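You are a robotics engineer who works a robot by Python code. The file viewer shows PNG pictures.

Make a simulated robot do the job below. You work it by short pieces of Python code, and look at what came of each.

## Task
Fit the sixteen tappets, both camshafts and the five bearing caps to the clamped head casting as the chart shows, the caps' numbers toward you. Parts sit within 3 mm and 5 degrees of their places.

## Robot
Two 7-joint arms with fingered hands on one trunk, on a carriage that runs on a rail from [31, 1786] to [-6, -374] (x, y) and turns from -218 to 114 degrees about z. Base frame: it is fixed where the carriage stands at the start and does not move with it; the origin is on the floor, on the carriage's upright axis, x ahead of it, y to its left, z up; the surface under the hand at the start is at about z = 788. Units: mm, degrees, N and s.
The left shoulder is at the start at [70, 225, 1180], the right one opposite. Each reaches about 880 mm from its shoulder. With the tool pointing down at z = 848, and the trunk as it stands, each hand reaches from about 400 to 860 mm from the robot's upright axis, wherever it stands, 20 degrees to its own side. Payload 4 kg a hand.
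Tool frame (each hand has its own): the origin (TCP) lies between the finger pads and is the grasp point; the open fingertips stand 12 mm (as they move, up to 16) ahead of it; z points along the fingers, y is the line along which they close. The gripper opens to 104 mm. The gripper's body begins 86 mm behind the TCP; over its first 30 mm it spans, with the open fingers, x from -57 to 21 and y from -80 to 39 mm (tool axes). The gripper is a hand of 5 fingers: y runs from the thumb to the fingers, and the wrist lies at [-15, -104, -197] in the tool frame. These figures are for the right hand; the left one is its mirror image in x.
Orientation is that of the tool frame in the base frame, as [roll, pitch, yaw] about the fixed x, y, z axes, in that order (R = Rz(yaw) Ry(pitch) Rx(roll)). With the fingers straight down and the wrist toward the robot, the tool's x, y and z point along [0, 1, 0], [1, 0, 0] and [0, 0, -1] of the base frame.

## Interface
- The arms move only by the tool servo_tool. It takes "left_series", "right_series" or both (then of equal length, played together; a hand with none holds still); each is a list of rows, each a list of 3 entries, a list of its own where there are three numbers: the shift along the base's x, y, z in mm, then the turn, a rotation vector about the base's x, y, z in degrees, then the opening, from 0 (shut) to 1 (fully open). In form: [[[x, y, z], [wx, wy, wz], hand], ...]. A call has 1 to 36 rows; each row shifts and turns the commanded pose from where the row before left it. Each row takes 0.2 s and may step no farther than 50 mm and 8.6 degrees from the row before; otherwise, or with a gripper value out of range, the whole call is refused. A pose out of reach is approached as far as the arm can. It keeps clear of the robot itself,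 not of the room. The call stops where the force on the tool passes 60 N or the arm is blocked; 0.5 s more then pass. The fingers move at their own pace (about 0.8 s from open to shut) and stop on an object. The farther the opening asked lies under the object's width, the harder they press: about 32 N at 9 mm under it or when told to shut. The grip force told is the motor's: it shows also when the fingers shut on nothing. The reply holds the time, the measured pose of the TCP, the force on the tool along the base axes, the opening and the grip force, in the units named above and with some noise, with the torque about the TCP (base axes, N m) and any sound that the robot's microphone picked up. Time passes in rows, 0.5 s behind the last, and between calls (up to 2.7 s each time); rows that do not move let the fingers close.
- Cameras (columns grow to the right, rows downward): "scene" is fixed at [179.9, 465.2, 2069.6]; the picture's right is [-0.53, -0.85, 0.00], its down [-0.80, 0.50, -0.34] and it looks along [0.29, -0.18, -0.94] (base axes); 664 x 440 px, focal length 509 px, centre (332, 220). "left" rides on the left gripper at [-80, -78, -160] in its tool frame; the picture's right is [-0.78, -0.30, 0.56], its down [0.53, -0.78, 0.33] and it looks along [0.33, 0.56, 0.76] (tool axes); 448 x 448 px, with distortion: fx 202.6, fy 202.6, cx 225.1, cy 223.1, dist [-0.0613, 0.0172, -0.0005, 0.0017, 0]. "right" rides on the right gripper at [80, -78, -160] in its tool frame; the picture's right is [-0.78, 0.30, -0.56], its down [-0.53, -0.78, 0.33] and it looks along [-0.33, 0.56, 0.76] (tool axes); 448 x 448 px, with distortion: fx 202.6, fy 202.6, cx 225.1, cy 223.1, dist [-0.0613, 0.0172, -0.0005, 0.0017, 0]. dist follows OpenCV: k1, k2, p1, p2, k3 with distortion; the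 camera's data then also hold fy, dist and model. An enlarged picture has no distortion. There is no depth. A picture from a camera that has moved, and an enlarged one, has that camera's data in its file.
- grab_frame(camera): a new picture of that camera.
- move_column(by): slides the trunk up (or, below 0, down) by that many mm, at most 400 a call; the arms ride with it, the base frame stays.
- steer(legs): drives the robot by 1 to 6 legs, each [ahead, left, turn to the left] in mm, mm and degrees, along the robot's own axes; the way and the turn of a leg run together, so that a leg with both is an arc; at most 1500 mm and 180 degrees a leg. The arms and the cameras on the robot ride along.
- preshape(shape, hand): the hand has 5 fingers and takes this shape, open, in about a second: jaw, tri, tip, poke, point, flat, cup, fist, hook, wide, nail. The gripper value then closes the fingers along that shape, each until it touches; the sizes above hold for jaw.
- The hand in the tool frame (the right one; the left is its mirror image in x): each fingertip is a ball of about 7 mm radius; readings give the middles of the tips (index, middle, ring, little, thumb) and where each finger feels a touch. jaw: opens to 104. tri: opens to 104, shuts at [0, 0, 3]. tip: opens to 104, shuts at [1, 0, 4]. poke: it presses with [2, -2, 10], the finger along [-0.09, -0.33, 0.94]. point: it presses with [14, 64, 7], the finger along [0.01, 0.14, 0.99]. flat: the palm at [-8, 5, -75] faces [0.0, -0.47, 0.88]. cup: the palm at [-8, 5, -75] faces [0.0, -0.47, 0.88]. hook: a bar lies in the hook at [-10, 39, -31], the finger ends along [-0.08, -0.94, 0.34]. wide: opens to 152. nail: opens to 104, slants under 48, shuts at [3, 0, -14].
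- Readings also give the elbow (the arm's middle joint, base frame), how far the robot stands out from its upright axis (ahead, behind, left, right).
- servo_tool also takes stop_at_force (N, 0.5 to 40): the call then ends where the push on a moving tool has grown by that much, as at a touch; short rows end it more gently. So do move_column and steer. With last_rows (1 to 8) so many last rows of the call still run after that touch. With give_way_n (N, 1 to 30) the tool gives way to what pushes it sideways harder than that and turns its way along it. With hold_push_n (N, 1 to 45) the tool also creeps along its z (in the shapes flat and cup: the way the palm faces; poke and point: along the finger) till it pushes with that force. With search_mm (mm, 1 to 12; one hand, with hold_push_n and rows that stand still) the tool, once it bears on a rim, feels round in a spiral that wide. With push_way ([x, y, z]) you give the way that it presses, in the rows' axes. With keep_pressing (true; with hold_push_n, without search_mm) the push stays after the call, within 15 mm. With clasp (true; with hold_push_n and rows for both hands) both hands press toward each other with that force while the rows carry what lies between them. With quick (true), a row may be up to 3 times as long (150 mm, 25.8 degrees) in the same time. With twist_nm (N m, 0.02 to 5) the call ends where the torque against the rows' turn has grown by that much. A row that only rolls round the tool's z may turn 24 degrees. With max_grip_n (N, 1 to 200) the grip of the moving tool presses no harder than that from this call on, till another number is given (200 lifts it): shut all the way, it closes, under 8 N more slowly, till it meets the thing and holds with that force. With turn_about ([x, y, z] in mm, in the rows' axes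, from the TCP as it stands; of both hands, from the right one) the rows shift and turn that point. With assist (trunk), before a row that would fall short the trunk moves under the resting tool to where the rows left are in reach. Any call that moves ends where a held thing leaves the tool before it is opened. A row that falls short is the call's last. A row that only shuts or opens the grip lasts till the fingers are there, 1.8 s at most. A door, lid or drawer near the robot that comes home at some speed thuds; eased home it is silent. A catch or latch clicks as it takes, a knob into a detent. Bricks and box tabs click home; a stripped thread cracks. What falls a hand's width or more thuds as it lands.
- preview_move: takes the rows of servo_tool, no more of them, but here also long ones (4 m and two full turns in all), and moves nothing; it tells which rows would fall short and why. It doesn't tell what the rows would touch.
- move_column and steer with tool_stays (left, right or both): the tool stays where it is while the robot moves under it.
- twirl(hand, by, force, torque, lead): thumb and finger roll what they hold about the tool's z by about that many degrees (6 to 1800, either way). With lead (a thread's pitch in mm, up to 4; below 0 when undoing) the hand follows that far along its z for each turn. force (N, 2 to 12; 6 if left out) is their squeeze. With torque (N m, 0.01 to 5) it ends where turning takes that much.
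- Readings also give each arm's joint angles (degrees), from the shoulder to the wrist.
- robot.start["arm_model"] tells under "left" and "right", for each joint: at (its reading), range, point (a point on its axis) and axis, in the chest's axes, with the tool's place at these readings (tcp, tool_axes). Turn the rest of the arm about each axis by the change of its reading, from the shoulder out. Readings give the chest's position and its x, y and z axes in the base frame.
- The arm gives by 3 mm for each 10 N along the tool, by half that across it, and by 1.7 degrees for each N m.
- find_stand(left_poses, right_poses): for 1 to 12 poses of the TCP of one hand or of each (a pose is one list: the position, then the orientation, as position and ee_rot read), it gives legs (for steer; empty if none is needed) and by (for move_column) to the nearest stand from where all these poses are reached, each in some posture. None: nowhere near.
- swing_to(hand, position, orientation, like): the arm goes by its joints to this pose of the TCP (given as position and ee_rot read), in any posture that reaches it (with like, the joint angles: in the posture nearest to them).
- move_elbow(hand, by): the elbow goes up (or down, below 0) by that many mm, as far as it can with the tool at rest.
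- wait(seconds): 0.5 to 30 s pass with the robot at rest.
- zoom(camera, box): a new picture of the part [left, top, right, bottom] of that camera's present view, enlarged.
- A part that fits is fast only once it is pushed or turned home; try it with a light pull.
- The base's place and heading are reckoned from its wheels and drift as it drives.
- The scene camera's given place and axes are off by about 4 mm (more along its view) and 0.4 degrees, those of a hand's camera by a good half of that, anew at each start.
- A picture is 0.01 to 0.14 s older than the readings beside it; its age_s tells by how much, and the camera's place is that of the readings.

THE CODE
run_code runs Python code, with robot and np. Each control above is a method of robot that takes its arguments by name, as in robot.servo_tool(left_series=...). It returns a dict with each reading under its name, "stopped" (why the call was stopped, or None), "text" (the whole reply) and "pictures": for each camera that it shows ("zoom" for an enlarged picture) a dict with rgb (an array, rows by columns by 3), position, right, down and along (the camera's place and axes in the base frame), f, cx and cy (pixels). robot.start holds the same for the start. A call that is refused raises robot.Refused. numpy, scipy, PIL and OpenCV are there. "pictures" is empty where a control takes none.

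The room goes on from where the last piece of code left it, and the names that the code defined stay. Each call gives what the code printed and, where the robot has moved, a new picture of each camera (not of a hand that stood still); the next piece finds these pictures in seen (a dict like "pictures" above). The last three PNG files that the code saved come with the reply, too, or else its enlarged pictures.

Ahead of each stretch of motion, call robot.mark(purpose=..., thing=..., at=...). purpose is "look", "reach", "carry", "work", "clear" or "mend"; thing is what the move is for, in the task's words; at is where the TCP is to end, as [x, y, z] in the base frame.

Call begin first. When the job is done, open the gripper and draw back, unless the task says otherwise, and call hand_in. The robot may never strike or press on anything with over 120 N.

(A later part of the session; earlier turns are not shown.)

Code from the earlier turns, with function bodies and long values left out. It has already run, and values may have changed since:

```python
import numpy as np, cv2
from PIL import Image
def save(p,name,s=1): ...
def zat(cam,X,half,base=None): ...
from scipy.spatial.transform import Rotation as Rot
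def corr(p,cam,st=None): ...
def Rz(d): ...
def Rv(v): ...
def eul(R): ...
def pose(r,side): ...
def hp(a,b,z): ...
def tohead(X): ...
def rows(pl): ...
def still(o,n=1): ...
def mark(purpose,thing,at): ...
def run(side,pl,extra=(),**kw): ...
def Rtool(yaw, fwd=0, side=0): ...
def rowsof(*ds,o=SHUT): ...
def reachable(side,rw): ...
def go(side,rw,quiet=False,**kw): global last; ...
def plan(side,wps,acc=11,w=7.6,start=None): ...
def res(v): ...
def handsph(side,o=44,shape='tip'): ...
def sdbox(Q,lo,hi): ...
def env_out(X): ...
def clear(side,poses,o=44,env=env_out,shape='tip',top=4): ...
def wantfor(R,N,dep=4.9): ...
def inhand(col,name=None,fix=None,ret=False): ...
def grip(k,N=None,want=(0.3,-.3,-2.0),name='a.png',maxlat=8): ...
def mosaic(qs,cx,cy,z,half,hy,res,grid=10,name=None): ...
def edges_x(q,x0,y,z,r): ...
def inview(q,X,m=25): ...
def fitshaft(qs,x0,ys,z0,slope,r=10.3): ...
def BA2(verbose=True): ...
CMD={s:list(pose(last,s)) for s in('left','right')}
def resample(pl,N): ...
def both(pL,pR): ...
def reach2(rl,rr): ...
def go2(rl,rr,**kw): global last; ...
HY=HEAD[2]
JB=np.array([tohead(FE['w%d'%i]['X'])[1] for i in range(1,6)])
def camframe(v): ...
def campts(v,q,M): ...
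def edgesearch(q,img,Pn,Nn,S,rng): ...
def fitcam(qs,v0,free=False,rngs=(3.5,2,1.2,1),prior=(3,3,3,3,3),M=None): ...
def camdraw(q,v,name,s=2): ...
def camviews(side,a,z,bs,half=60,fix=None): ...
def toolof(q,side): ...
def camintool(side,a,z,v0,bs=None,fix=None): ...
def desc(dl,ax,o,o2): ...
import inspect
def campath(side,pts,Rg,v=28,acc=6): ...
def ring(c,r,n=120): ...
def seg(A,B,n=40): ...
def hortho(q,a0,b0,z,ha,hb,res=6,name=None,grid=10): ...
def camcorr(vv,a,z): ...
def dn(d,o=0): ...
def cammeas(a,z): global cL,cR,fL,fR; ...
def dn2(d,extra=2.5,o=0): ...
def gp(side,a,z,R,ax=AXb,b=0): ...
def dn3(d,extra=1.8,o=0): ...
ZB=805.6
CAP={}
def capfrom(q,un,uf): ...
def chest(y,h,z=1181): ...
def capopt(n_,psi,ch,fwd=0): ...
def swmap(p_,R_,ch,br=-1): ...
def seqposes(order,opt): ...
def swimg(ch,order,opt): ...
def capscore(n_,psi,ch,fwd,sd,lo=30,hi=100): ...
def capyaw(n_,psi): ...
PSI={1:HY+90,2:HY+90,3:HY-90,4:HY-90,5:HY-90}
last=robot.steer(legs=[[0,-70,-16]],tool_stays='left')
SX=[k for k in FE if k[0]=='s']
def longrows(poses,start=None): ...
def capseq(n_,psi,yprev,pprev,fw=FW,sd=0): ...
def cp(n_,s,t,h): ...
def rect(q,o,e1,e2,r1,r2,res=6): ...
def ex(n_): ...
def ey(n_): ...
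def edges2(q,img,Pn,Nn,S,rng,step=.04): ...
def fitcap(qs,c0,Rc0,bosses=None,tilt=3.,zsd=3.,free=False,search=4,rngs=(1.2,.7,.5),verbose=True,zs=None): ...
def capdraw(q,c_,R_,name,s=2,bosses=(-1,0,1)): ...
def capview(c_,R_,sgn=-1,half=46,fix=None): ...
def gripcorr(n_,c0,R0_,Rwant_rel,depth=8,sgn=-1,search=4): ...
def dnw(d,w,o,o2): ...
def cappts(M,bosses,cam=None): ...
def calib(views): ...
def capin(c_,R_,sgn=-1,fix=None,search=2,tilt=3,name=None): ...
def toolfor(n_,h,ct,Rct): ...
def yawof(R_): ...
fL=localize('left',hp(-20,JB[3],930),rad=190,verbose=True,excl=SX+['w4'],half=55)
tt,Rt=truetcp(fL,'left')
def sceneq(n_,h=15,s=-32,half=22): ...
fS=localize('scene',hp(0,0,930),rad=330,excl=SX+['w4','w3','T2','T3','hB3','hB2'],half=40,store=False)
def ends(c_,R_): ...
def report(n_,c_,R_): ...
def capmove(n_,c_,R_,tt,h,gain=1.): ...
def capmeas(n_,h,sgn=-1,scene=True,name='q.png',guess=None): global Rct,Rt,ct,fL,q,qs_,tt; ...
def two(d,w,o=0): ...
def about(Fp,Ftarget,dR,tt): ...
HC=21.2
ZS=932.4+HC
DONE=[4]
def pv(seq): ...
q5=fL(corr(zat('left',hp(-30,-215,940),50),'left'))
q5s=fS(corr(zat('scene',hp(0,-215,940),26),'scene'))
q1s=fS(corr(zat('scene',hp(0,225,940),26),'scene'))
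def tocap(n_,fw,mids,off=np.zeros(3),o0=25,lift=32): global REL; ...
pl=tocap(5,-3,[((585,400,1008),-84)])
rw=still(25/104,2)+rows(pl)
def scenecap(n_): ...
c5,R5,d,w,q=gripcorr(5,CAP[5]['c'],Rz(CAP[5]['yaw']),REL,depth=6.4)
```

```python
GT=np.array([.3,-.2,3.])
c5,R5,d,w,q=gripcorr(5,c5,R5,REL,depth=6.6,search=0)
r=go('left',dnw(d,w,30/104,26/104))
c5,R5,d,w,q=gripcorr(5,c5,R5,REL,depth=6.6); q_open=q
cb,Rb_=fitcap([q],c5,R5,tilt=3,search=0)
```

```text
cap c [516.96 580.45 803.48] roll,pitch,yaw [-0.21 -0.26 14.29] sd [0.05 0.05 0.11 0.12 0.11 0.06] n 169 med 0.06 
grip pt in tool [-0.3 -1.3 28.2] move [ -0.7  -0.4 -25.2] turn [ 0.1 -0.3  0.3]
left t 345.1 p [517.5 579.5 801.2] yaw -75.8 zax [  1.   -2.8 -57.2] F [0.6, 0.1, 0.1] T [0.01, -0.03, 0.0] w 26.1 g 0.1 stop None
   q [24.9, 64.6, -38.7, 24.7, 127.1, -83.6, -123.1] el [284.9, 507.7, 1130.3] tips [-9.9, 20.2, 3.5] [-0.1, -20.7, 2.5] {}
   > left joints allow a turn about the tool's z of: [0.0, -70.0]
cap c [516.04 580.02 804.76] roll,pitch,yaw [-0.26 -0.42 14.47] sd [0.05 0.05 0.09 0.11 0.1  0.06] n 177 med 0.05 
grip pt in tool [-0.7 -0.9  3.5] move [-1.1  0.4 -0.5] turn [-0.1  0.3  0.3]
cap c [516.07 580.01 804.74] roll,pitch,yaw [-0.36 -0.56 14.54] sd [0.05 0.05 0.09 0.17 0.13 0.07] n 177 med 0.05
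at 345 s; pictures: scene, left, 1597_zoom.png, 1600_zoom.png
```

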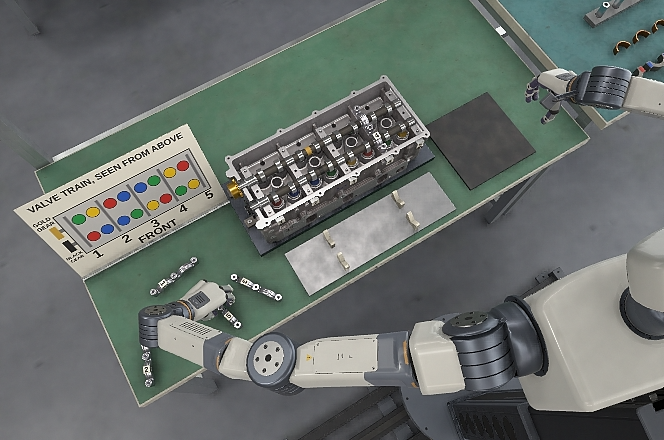

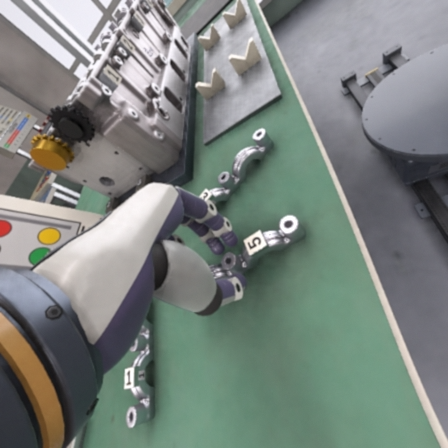

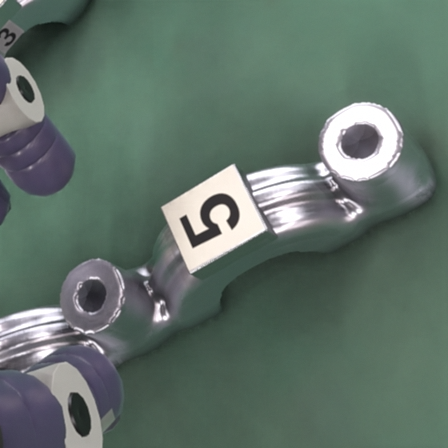

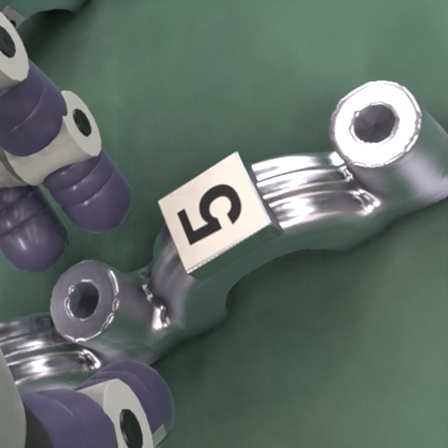

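```python
BIAS=Rot.from_euler('xyz',[.55,.45,0],degrees=True).as_matrix()
r=go('left',rowsof(d,o=24/104)+still(0,2),max_grip_n=7,quiet=True); print(r['left_fingertips'],r['left_touch'],r['left_grasp_force'])
assert r['left_touch'] and sum(t is not None for t in r['left_touch'])>=3
mark('carry','bearing cap 5',hp(0,JB[4],951))
r=go('left',rowsof([0,0,4],[0,0,10],[0,0,15],[0,0,11],o=0)); print(r['left_fingertips'],r['left_touch'])
c_,R_,ct,Rct,q=capin(c5+[0,0,40],R5,name='q.png',search=3)
```

```text
left p [515.4 580.1 800.2] e [-0.   0.1 -0.3] F [0.1, -0.3, -0.7] w 11.0
[[-9.5, 12.3, 3.9], [9.5, 11.8, 3.8], [23.9, -7.6, -60.3], [35.4, -8.0, -66.9], [-0.2, -15.5, 2.8]] [[-8.6, 6.7, 4.1], [8.9, 7.4, 3.9], None, None, [-0.7, -9.1, 4.3]] 7.1
left t 348.1 p [516.  581.7 841.2] yaw -75.7 zax [  0.9  -2.8 -57.2] F [-0.2, 1.1, -0.9] T [-0.01, 0.0, 0.03] w 11.0 g 7.4 stop None
   q [17.0, 72.2, -35.1, 37.4, 131.8, -81.2, -117.3] el [258.3, 536.8, 1161.4] tips [-9.5, 12.3, 3.9] [-0.2, -15.5, 2.8] {'left_touch': [[-9.2, 6.6, 4.9], [9.3, 7.1, 3.6], None, None, [0.0, -8.9, 2.6]]}
   > left joints allow a turn about the tool's z of: [20.0, -30.0]
[[-9.5, 12.3, 3.9], [9.5, 11.8, 3.8], [24.7, -5.0, -65.2], [36.5, -4.9, -69.6], [-0.2, -15.5, 2.8]] [[-9.2, 6.6, 4.9], [9.3, 7.1, 3.6], None, None, [0.0, -8.9, 2.6]]
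cap c [514.18 583.18 845.2 ] roll,pitch,yaw [-2.29  0.18 14.35] sd [0.06 0.06 0.1  0.19 0.13 0.07] n 167 med 0.08 
   in tool [ 0.44 -1.39 -4.16] [-179.33   -0.37   -0.14]
at 348 s; pictures: scene, left, q.png
```

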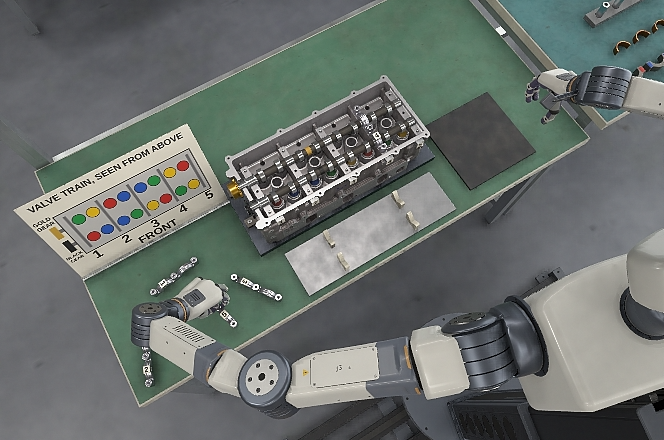

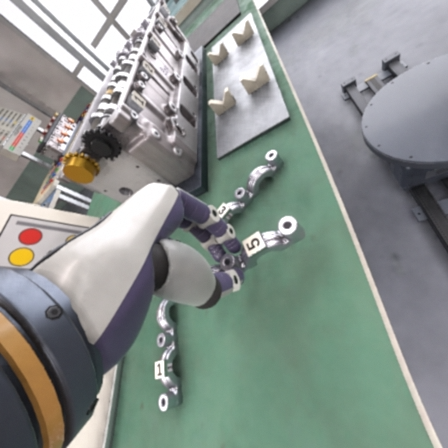

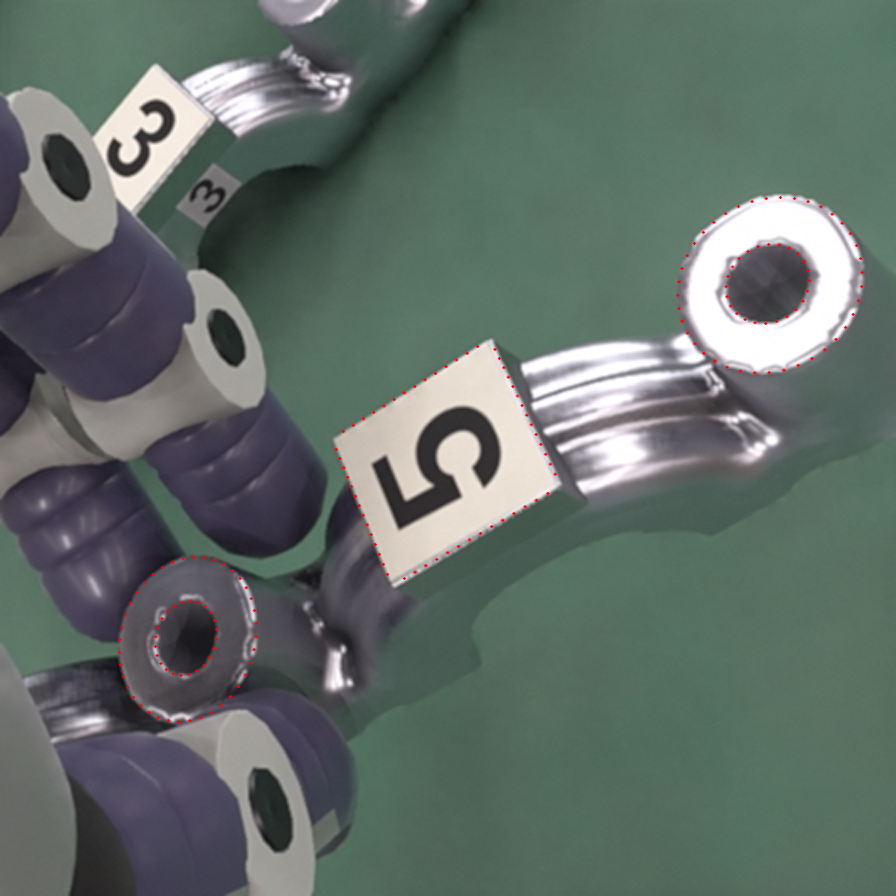

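```python
pt_,Rt_=toolfor(5,17,ct,Rct); print(pt_,yawof(Rt_),Rt_[:,2]*57.3)
pl=plan('left',[dict(p=np.array([530,505,1000.]),R=Rtool(-80,-2),o=0,b=70),dict(p=np.array([650,80,1008.]),R=Rtool(-88,-1),b=80),dict(p=pt_+[0,0,28],R=Rt_,b=22),dict(p=pt_,v=16)],acc=9)
rw=rows(pl); print(len(rw),reachable('left',rw))
def capclear(pl,ct,Rct,skip=0):
    K=np.array([[s,t,-HC] for s in np.linspace(-71,71,15) for t in(-8,8)]); best=(1e9,)
    for i,(p,R) in enumerate(zip(pl['P'],pl['R'])):
        R=R.as_matrix(); Y=p+(ct+K@Rct.T)@R.T; Qh=tohead(Y)
        m=min(sdbox(Qh,[-99,-231,783],[112,245,944.5]).min(),sdbox(Qh,[-60,245,900],[60,275,959]).min(),*[sdbox(Qh,[-71,JB[k-1]-8,930],[71,JB[k-1]+8,958]).min() for k in DONE])
        if i<len(pl['P'])-skip and m<best[0]: best=(m,i,p)
    return best
print(capclear(pl,ct,Rct,3))
if capclear(pl,ct,Rct,3)[0]>15:
    r=run('left',pl); print(r['left_fingertips'],r['left_touch'])
    c_,R_=capmeas(5,17)
```

```text
[676.2 -65.8 966.5] -91.2209405547468 [  0.8  -1.2 -57.3]
22 True
(np.float64(25.33503627566995), 8, array([ 560.1,  398.4, 1002. ]))
left t 352.9 p [675.6 -64.9 965.9] yaw -91.1 zax [  0.6  -1.  -57.3] F [0.6, -0.7, -0.9] T [0.0, -0.02, -0.02] w 12.0 g 6.7 stop None
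   q [63.0, 16.9, -49.0, 54.5, 79.6, -73.8, -53.3] el [435.6, 238.7, 1127.1] tips [-9.5, 12.3, 3.9] [-0.1, -14.5, 2.4] {'left_touch': [[-8.9, 6.7, 3.7], [7.6, 6.8, 4.3], None, None, [0.1, -9.0, 3.5]]}
   > left joints allow a turn about the tool's z of: [30.0, -170.0]
   err [-0.6  1.  -0.6] [0.2 0.2 0.1] 22 rows
[[-9.5, 12.3, 3.9], [8.4, 12.3, 4.3], [25.2, -4.2, -65.9], [36.6, -5.3, -71.2], [-0.1, -14.5, 2.4]] [[-8.9, 6.7, 3.7], [7.6, 6.8, 4.3], None, None, [0.1, -9.0, 3.5]]
loc 4 rms 0.05 shift [ 0.24  0.67 -0.44] turn [-0.02  0.04  0.12]
cap c [675.48 -62.37 970.32] roll,pitch,yaw [ 1.68  0.16 -0.77] sd [0.05 0.07 0.1  0.17 0.12 0.07] n 169 med 0.06 
   in tool [ 0.34 -0.85 -4.05] [-177.16   -0.72   -0.49]
  holes off: front [-1.39  2.48 17.4 ] back [-1.4   3.13 16.07] rpy [2.23 0.61 0.33]
cap c [675.39 -62.39 970.4 ] roll,pitch,yaw [ 1.52  0.59 -0.91] sd [0.04 0.06 0.09 0.16 0.08 0.05] n 265 med 0.09 
  holes off: front [-1.47  2.37 17.46] back [-1.48  2.68 16.15] rpy [1.52 0.59 0.18]
at 353 s; pictures: scene, left, q.png, s.png
```

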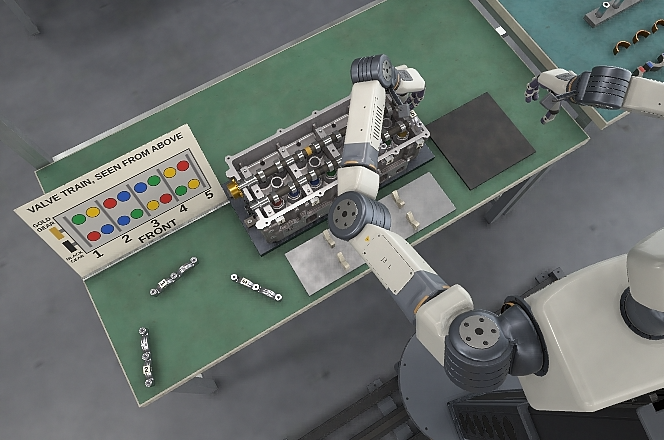

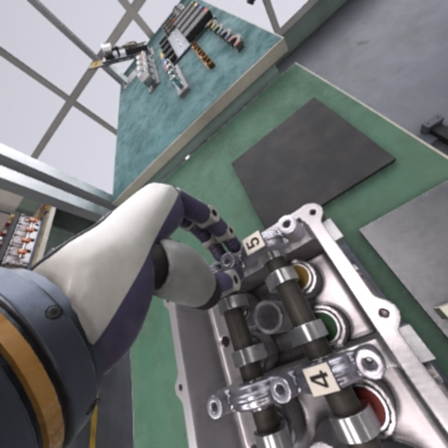

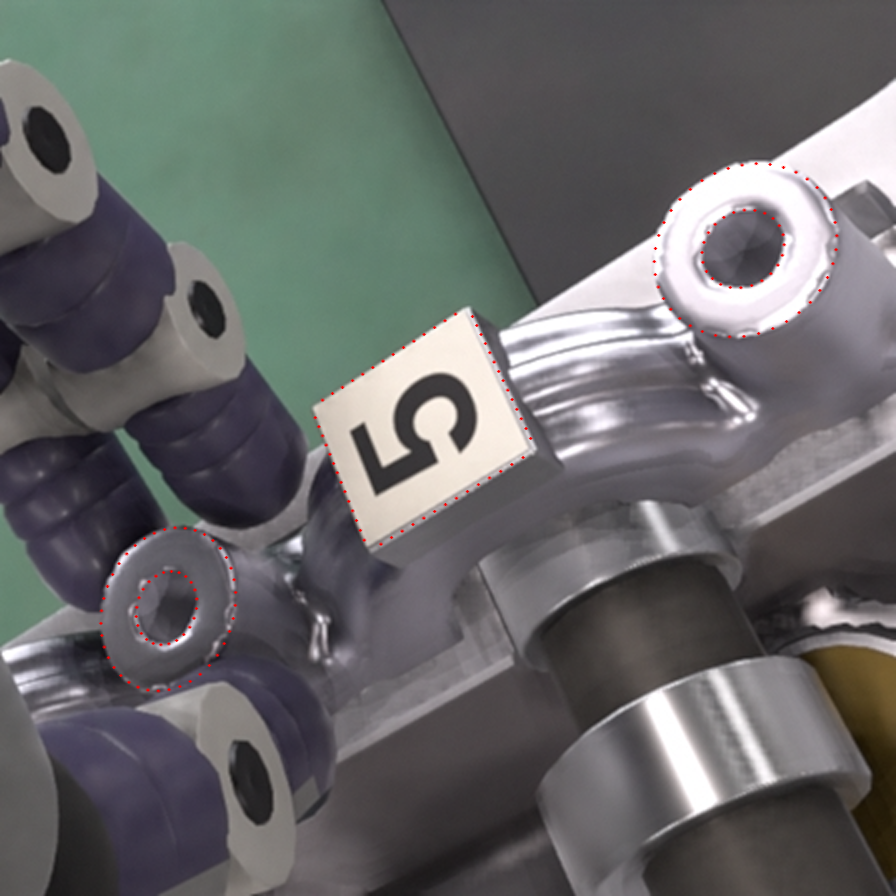

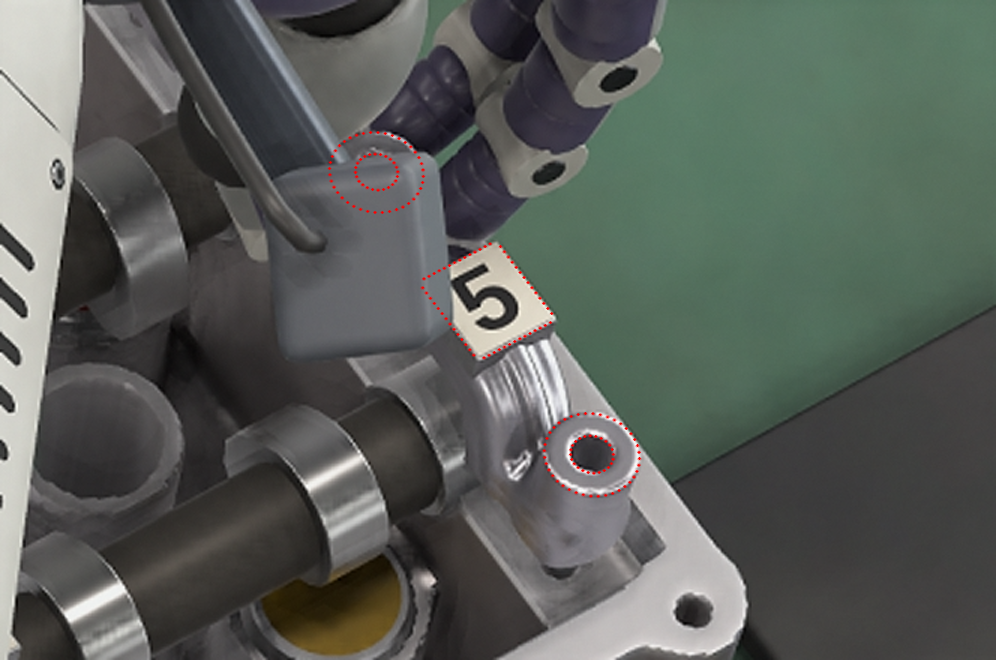

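```python
R_=R_@Rv([.4,0,0])
d,w=capmove(5,c_,R_,tt,9.8); print(d,w)
def three(d,w,o=0):
    lat=d*[1,1,0]; z=d*[0,0,1]
    return [[[float(x) for x in a],[float(x) for x in b],o] for a,b in((lat*.7+z*.2,w*.7),(lat*.3+z*.45,w*.3),(z*.35,w*0))]
r=go('left',three(d,w)); print(r['left_fingertips'],r['left_touch'])
c_,R_=capmeas(5,10)
```

```text
[ 1.3 -2.1 -7. ] [-1.9 -0.6 -0.2]
left t 353.9 p [677.3 -66.3 957.8] yaw -91.3 zax [  0.8  -2.8 -57.2] F [-0.1, 0.3, -0.9] T [-0.02, -0.02, -0.04] w 12.0 g 7.1 stop None
   q [61.9, 16.7, -48.2, 53.8, 80.2, -72.3, -55.2] el [434.8, 239.0, 1122.9] tips [-9.5, 12.3, 3.9] [-0.1, -14.5, 2.4] {'left_touch': [[-8.8, 7.0, 3.7], [7.7, 6.9, 3.4], None, None, [0.3, -9.4, 3.2]]}
   > left joints allow a turn about the tool's z of: [30.0, -170.0]
[[-9.5, 12.3, 3.9], [8.4, 12.3, 4.3], [25.2, -4.2, -65.9], [36.6, -5.3, -71.2], [-0.1, -14.5, 2.4]] [[-8.8, 7.0, 3.7], [7.7, 6.9, 3.4], None, None, [0.3, -9.4, 3.2]]
loc 5 rms 0.21 shift [-1.06  0.72  0.04] turn [ 0.08  0.14 -0.03]
cap c [677.4  -65.57 962.77] roll,pitch,yaw [ 0.13 -0.21 -0.93] sd [0.05 0.07 0.1  0.17 0.12 0.07] n 169 med 0.05 
   in tool [ 0.31 -0.83 -4.08] [-177.16   -0.73   -0.47]
  holes off: front [ 0.73 -1.06  9.43] back [ 0.73 -0.79  8.92] rpy [0.68 0.24 0.16]
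cap c [677.32 -65.47 962.84] roll,pitch,yaw [ 0.25  0.25 -1.05] sd [0.04 0.05 0.08 0.13 0.08 0.06] n 278 med 0.09 
  holes off: front [ 0.64 -1.    9.51] back [ 0.64 -0.99  8.96] rpy [0.25 0.25 0.04]
at 354 s; pictures: scene, left, q.png, s.png
```

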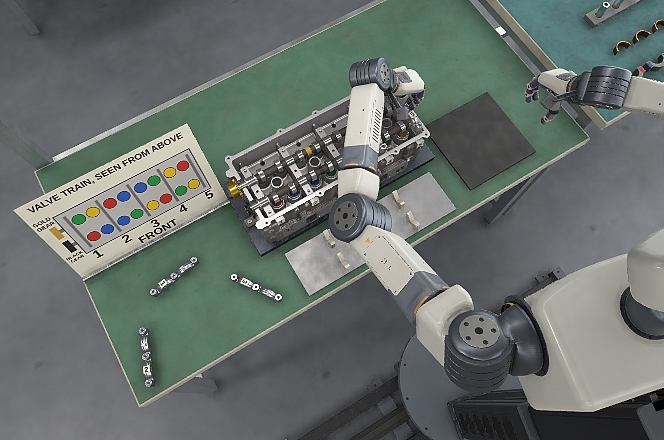

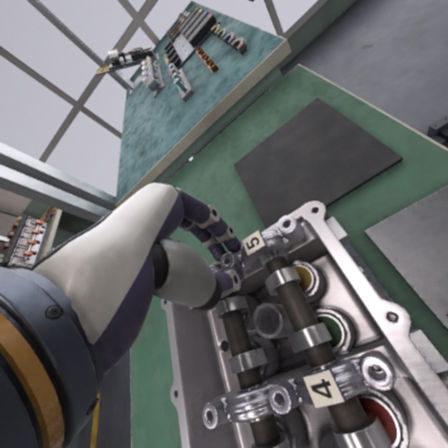

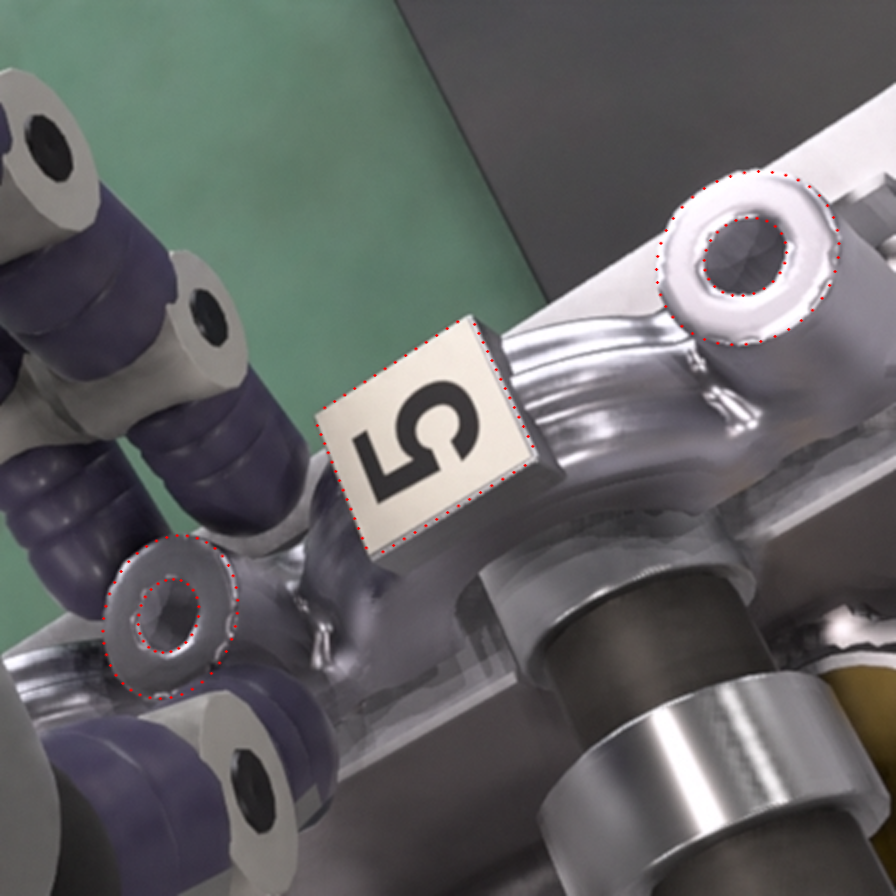

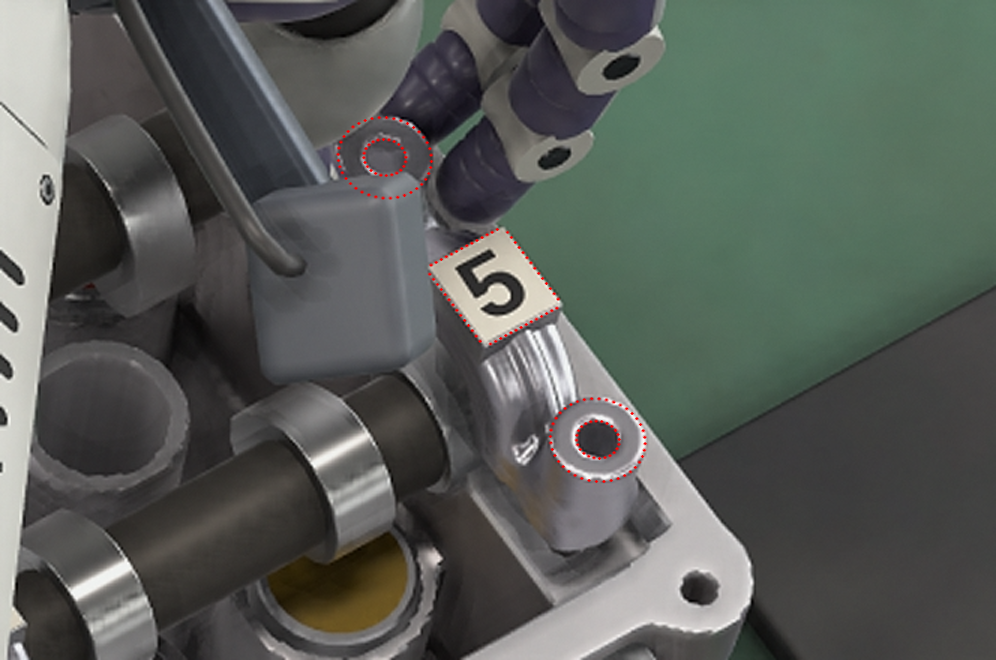

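```python
d=Rz(HY)@np.array([-.55,.8,0])
r=go('left',rowsof(d+[0,0,-.5],[0,0,-1.5],[0,0,-1.5],[0,0,-1.5],[0,0,-1.5],[0,0,-1.5],[0,0,-1.2],o=0),stop_at_force=2.5); print(r['left_fingertips'],r['left_touch'])
SX=SX+[k for k in('w4',) if k not in SX]
c_,R_=capmeas(5,4)
```

```text
left t 355.9 p [676.6 -68.2 954.1] yaw -91.3 zax [  0.8  -2.9 -57.2] F [-0.2, -0.1, 1.4] T [-0.03, -0.01, 0.0] w 12.5 g 6.4 stop stopped in row 7 (left hand): the force on the tool changed by as much as was asked; the commanded pose now lies on the row's line, as far along as the tool got
   q [61.4, 16.6, -48.1, 53.7, 80.0, -71.9, -55.5] el [436.3, 239.0, 1120.5] tips [-9.5, 12.3, 3.9] [-0.1, -14.5, 2.4] {'left_touch': [[-10.4, 8.6, 5.8], [8.2, 7.1, 4.2], None, None, [0.1, -8.9, 2.9]]}
   > left joints allow a turn about the tool's z of: [30.0, -170.0]
   > stopped in row 7 (left hand): the force on the tool changed by as much as was asked; the commanded pose now lies on the row's line, as far along as the tool got
[[-9.5, 12.3, 3.9], [8.0, 12.0, 3.8], [25.2, -4.2, -65.9], [36.6, -5.3, -71.2], [-0.1, -14.5, 2.4]] [[-10.4, 8.6, 5.8], [8.2, 7.1, 4.2], None, None, [0.1, -8.9, 2.9]]
loc 5 rms 0.19 shift [-0.44  0.1  -0.15] turn [ 0.05  0.08 -0.09]
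cap c [676.14 -65.37 957.48] roll,pitch,yaw [-0.25 -0.36 -0.75] sd [0.05 0.07 0.1  0.17 0.13 0.08] n 161 med 0.06 
   in tool [ 0.35 -1.15 -4.22] [-177.54   -0.56   -0.61]
  holes off: front [-0.48 -1.22  3.98] back [-0.48 -0.57  3.78] rpy [0.3  0.09 0.34]
cap c [676.04 -65.27 957.52] roll,pitch,yaw [-0.31  0.16 -0.88] sd [0.03 0.06 0.09 0.14 0.1  0.06] n 270 med 0.09 
  holes off: front [-0.6  -1.21  4.09] back [-0.6  -0.83  3.75] rpy [-0.31  0.16  0.21]
at 356 s; pictures: scene, left, q.png, s.png
```

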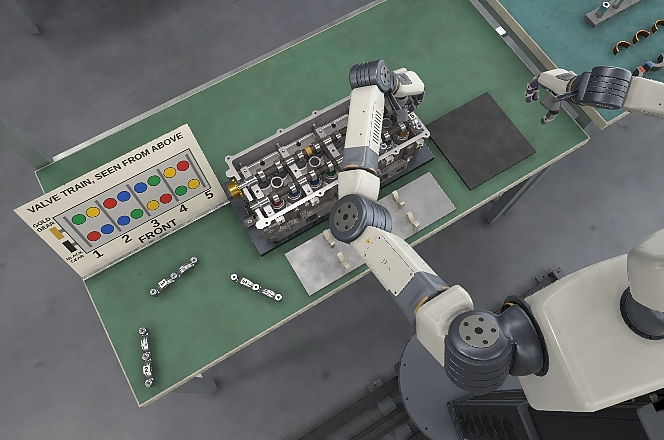

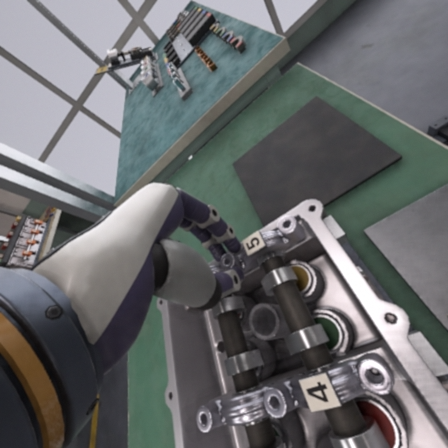

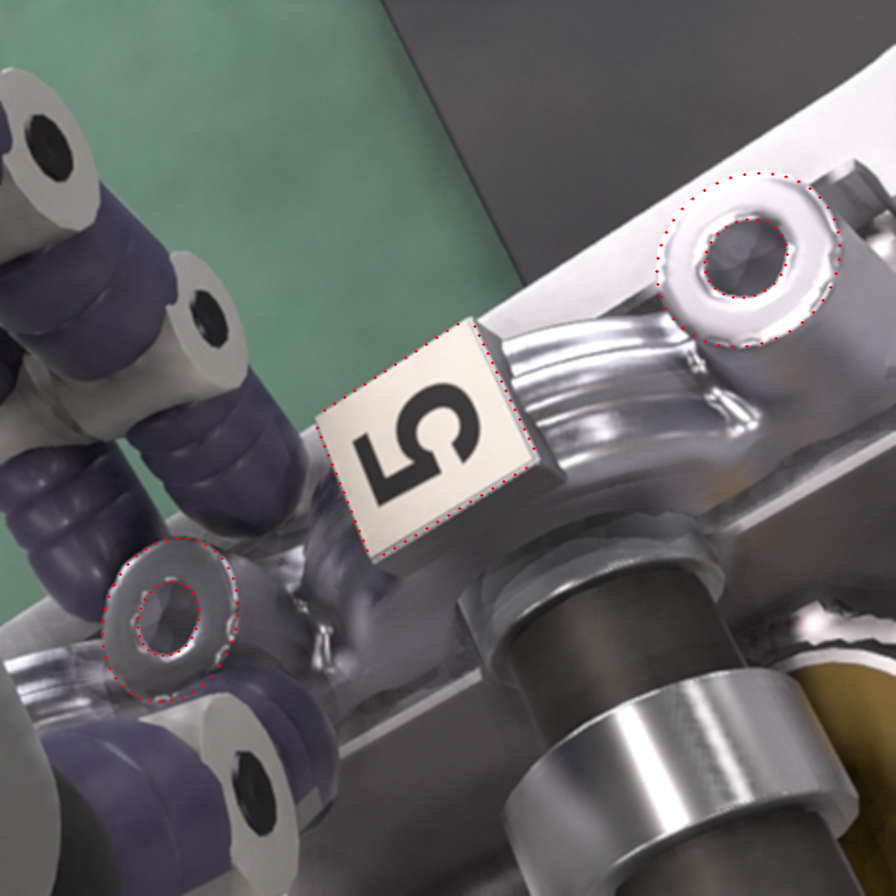

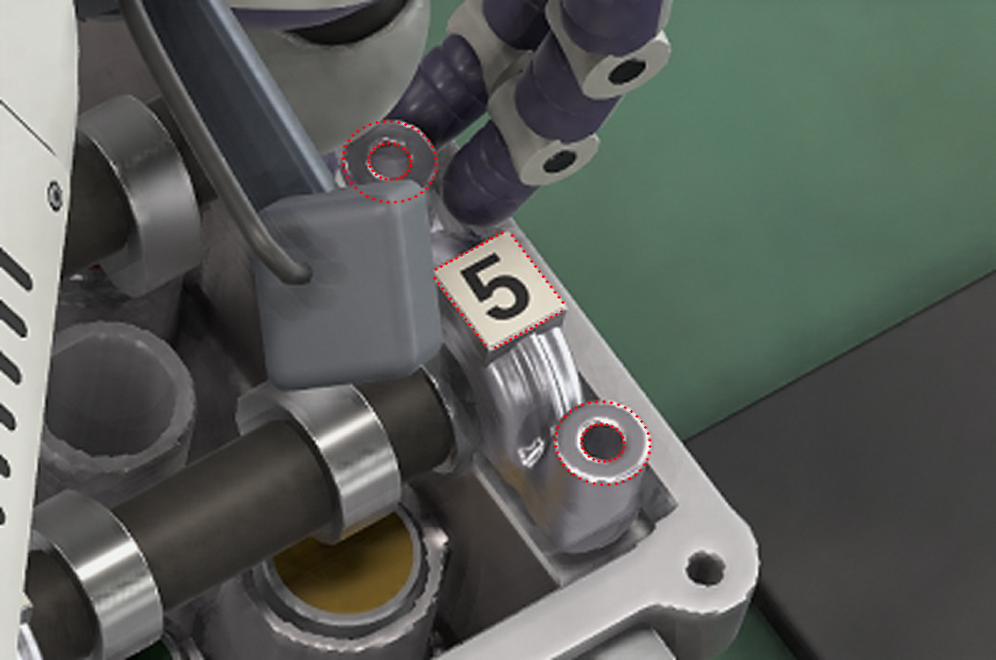

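```python
mark('clear','bearing cap 5',CMD['left'][0]+[0,0,40])
r=go('left',rowsof([0,.7,.5],o=16/104)+still(24/104,1)); print(r['left_fingertips'],r['left_touch'])
ct=ct+[0,0,4]
c_,R_=capmeas(5,0)
```

```text
left t 357.4 p [676.5 -68.1 954.5] yaw -91.3 zax [  0.8  -2.9 -57.2] F [0.2, 0.1, -0.1] T [0.01, 0.02, 0.03] w 22.8 g 0.0 stop None
   q [61.4, 16.7, -48.1, 53.9, 80.0, -71.9, -55.4] el [436.3, 239.0, 1120.5] tips [-8.6, 19.2, 4.4] [0.4, -19.0, 3.1] {}
   > left joints allow a turn about the tool's z of: [30.0, -170.0]
Traceback (most recent call last):
  File "code151", line 2, in <module>
    r=go('left',rowsof([0,.7,.5],o=16/104)+still(24/104,1)); print(r['left_fingertips'],r['left_touch'])
                                                                                        ~^^^^^^^^^^^^^^
KeyError: 'left_touch'
at 357 s; pictures: scene, left
```

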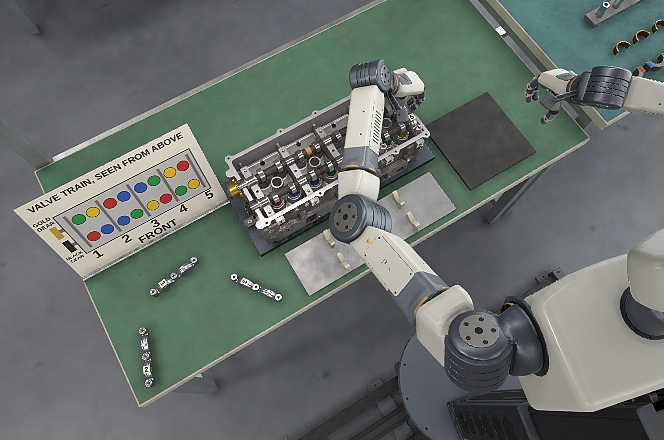

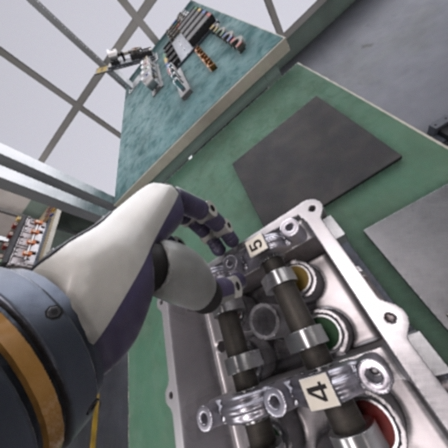

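```python
ct=ct+[0,0,4]
c_,R_=capmeas(5,0)
```

```text
loc 5 rms 0.21 shift [-0.45  0.06 -0.23] turn [ 0.07  0.06 -0.1 ]
cap c [675.94 -64.61 953.64] roll,pitch,yaw [-0.33 -0.55 -1.2 ] sd [0.05 0.07 0.11 0.18 0.14 0.08] n 163 med 0.06 
   in tool [ 0.17 -1.97 -0.08] [-177.67   -0.45   -0.18]
  holes off: front [-0.62 -0.01 -0.07] back [-0.62 -0.34  0.15] rpy [ 0.22 -0.1  -0.11]
cap c [675.84 -64.56 953.63] roll,pitch,yaw [-0.25  0.15 -1.42] sd [0.04 0.06 0.09 0.15 0.09 0.06] n 277 med 0.10 
  holes off: front [-0.82  0.11  0.2 ] back [-0.82 -0.7  -0.14] rpy [-0.25  0.15 -0.33]
at 357 s; pictures: q.png, s.png
```

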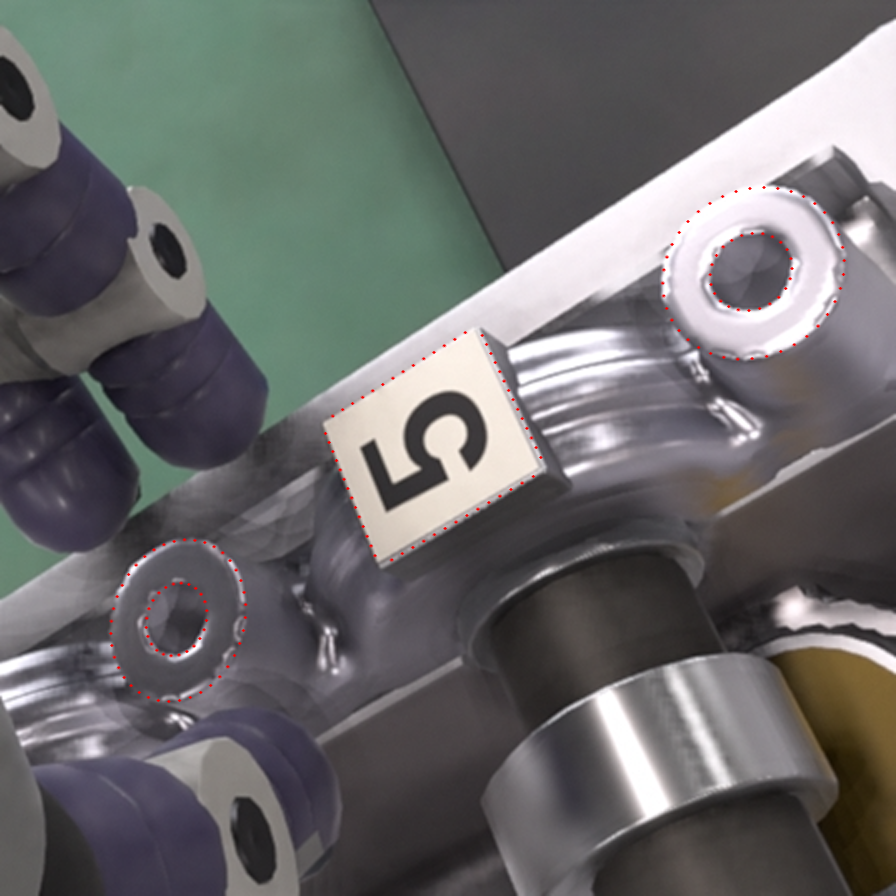

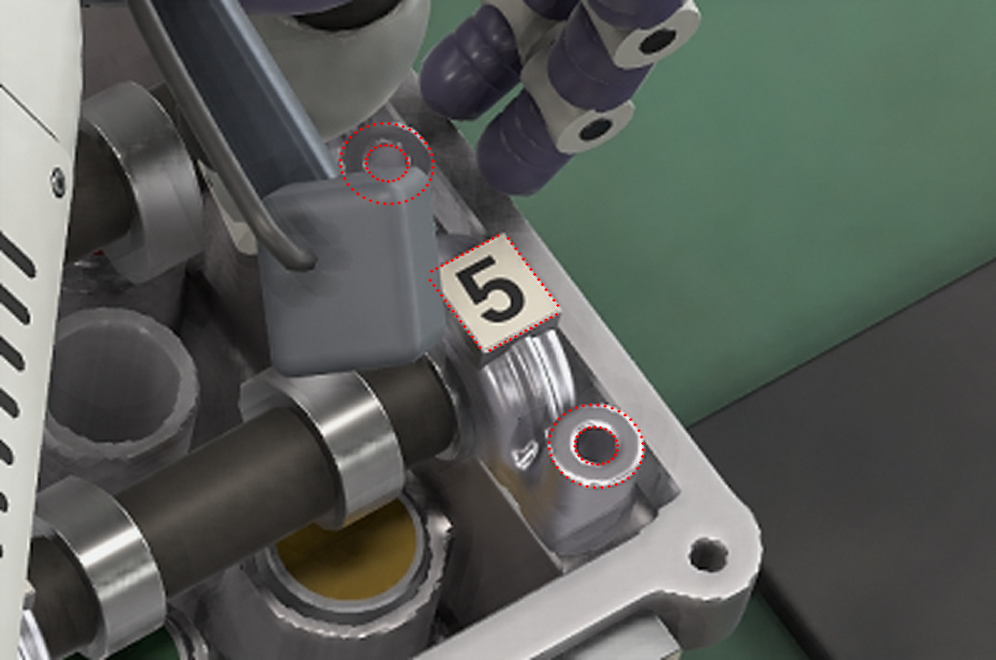

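```python
DONE=[4,5]; PSI[3]=HY+90
# model without the number plate, for views of the plain half
_cappts=cappts
def cappts(M,bosses,cam=None):
    Pn,Nn,S,Wt=_cappts(M,[b for b in bosses if b!='x'],cam)
    return (Pn[:-56],Nn[:-56],S[:-56],Wt[:-56]) if 'x' in bosses else (Pn,Nn,S,Wt)
def BS(sgn): return (-1,0) if sgn<0 else (1,0,'x')
exec(inspect.getsource(gripcorr).replace("[(sgn,0)]","[BS(sgn)]")); exec(inspect.getsource(capin).replace("[(sgn,0)]","[BS(sgn)]"))
q3=fS(corr(zat('scene',CAP[3]['c'],36),'scene')); c_,R_=fitcap([q3],CAP[3]['c'],Rz(CAP[3]['yaw']),[(-1,0,1)],tilt=.1,zsd=.05); CAP[3].update(c=np.r_[c_[:2],ZB],yaw=eul(R_)[2])
pv([(3,HY+90,-3,0),(2,HY+90,-3,0)])
pl=tocap(3,-3,[((600,280,1008),-72),((520,440,960),-60)],o0=24); rw=rows(pl); print(len(rw),reachable('left',rw))
for p in pl['P']: print(np.round(p).astype(int),end=' ')
print(clear('left',[(p,R.as_matrix()) for p,R in zip(pl['P'][3:],pl['R'][3:])]+[(CAP[3]['c']-[0,0,6],pl['R'][-1].as_matrix())],o=31,top=6))
```

```text
cap c [514.01 479.71 805.59] roll,pitch,yaw [  -0.05   -0.12 -146.6 ] sd [0.02 0.02 0.05 0.09 0.08 0.03] n 227 med 0.08 
[(3, 89, -3, 0), (2, 89, -3, 0)] 
    every row is in reach

21 True
[677 -68 955] [677 -68 966] [677 -68 986] [ 675  -59 1004] [ 669  -34 1007] [ 661    1 1007] [ 652   44 1007] [ 642   88 1007] [ 633  132 1007] [ 623  175 1008] [ 613  219 1007] [ 601  262 1005] [586 303 998] [568 343 989] [549 382 977] [531 420 963] [519 450 933] [516 466 900] [515 475 875] [514 479 854] [514 480 836] [514 480 828] [(('thumb', 'table'), 6.2, 19), (('index', 'table'), 7.6, 19), (('index', 'cams'), 20.8, 19), (('curl', 'cams'), 33.9, 19), (('index', 'head'), 35.2, 11), (('thumb', 'head'), 42.4, 10)]
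at 357 s; pictures: scene, 1660_zoom.png
```

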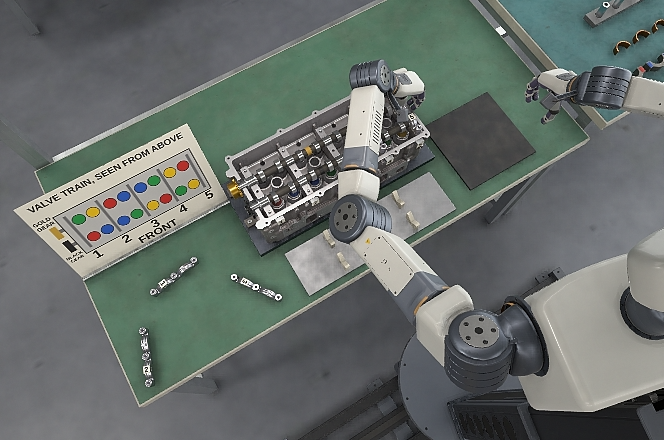

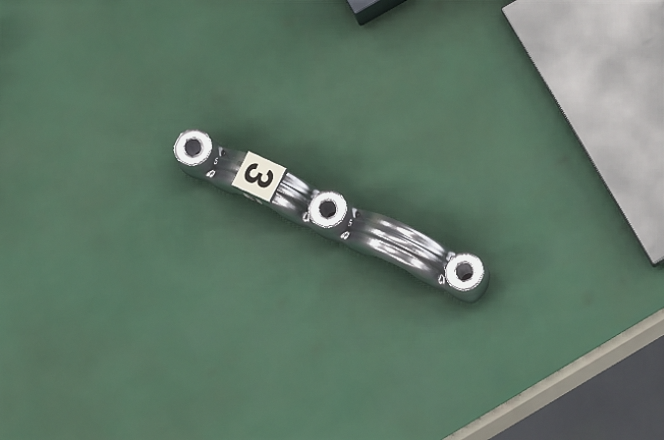

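```python
mark('reach','bearing cap 3',CAP[3]['c']-[0,0,4]); r=run('left',pl)
save(scenecap(5),'s.png',1.5)
c3,R3,d,w,q=gripcorr(3,CAP[3]['c']-[0,0,1.5],Rz(CAP[3]['yaw']),REL,depth=8,sgn=1); capdraw(q,c3,R3,'q0.png')
assert np.linalg.norm(d[:2])<5 and -32<d[2]<-18 and np.linalg.norm(w)<2
r=go('left',dnw(d,w,30/104,26/104))
c3,R3,d,w,q=gripcorr(3,c3,R3,REL,depth=8,sgn=1); q_open=q; capdraw(q,c3,R3,'q.png')
cb,Rb_=fitcap([q],c3,R3,[BS(1)],tilt=3,search=0)
```

```text
left t 362.1 p [515.3 481.3 827.2] yaw -57.0 zax [  2.   -2.7 -57.2] F [0.2, 0.6, -0.7] T [-0.02, 0.03, -0.02] w 30.2 g 0.0 stop None
   q [12.4, 87.4, -57.3, 75.4, 161.0, -39.7, -105.3] el [232.8, 561.5, 1236.2] tips [-8.5, 22.9, 3.0] [0.0, -23.4, 3.2] {}
   > left joints allow a turn about the tool's z of: [120.0, 0.0]
   err [ 1.3  1.6 -0.4] [-0.1 -0.3 -0.4] 21 rows
  holes off: front [-0.7   0.35  0.21] back [-0.71 -0.9  -0.21] rpy [ 0.23  0.19 -0.53]
cap c [514.34 480.37 803.1 ] roll,pitch,yaw [   0.03    0.03 -146.59] sd [0.07 0.05 0.12 0.14 0.14 0.08] n 116 med 0.05 
grip pt in tool [-2.1 -1.1 30.4] move [ -1.5  -1.9 -27.4] turn [0.2 0.4 0.6]
left t 363.3 p [514.4 478.7 799.7] yaw -56.1 zax [  1.7  -2.5 -57.2] F [-0.1, 0.5, 0.2] T [0.03, 0.01, -0.04] w 28.2 g 0.1 stop None
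   q [11.8, 83.9, -57.4, 72.7, 160.2, -38.5, -105.8] el [235.5, 554.1, 1216.4] tips [-7.8, 20.5, 4.3] [0.2, -21.1, 3.0] {}
   > left joints allow a turn about the tool's z of: [110.0, -10.0]
cap c [513.64 480.74 805.  ] roll,pitch,yaw [   0.02    0.03 -146.51] sd [0.07 0.04 0.1  0.13 0.14 0.08] n 127 med 0.05 
grip pt in tool [ 0.4 -0.4  3.8] move [ 0.   0.2 -0.8] turn [-0.1  0.1 -0.4]
cap c [513.65 480.74 804.98] roll,pitch,yaw [   0.07    0.12 -146.45] sd [0.08 0.04 0.13 0.28 0.36 0.17] n 127 med 0.05
at 363 s; pictures: scene, left, s.png, q0.png, q.png
```

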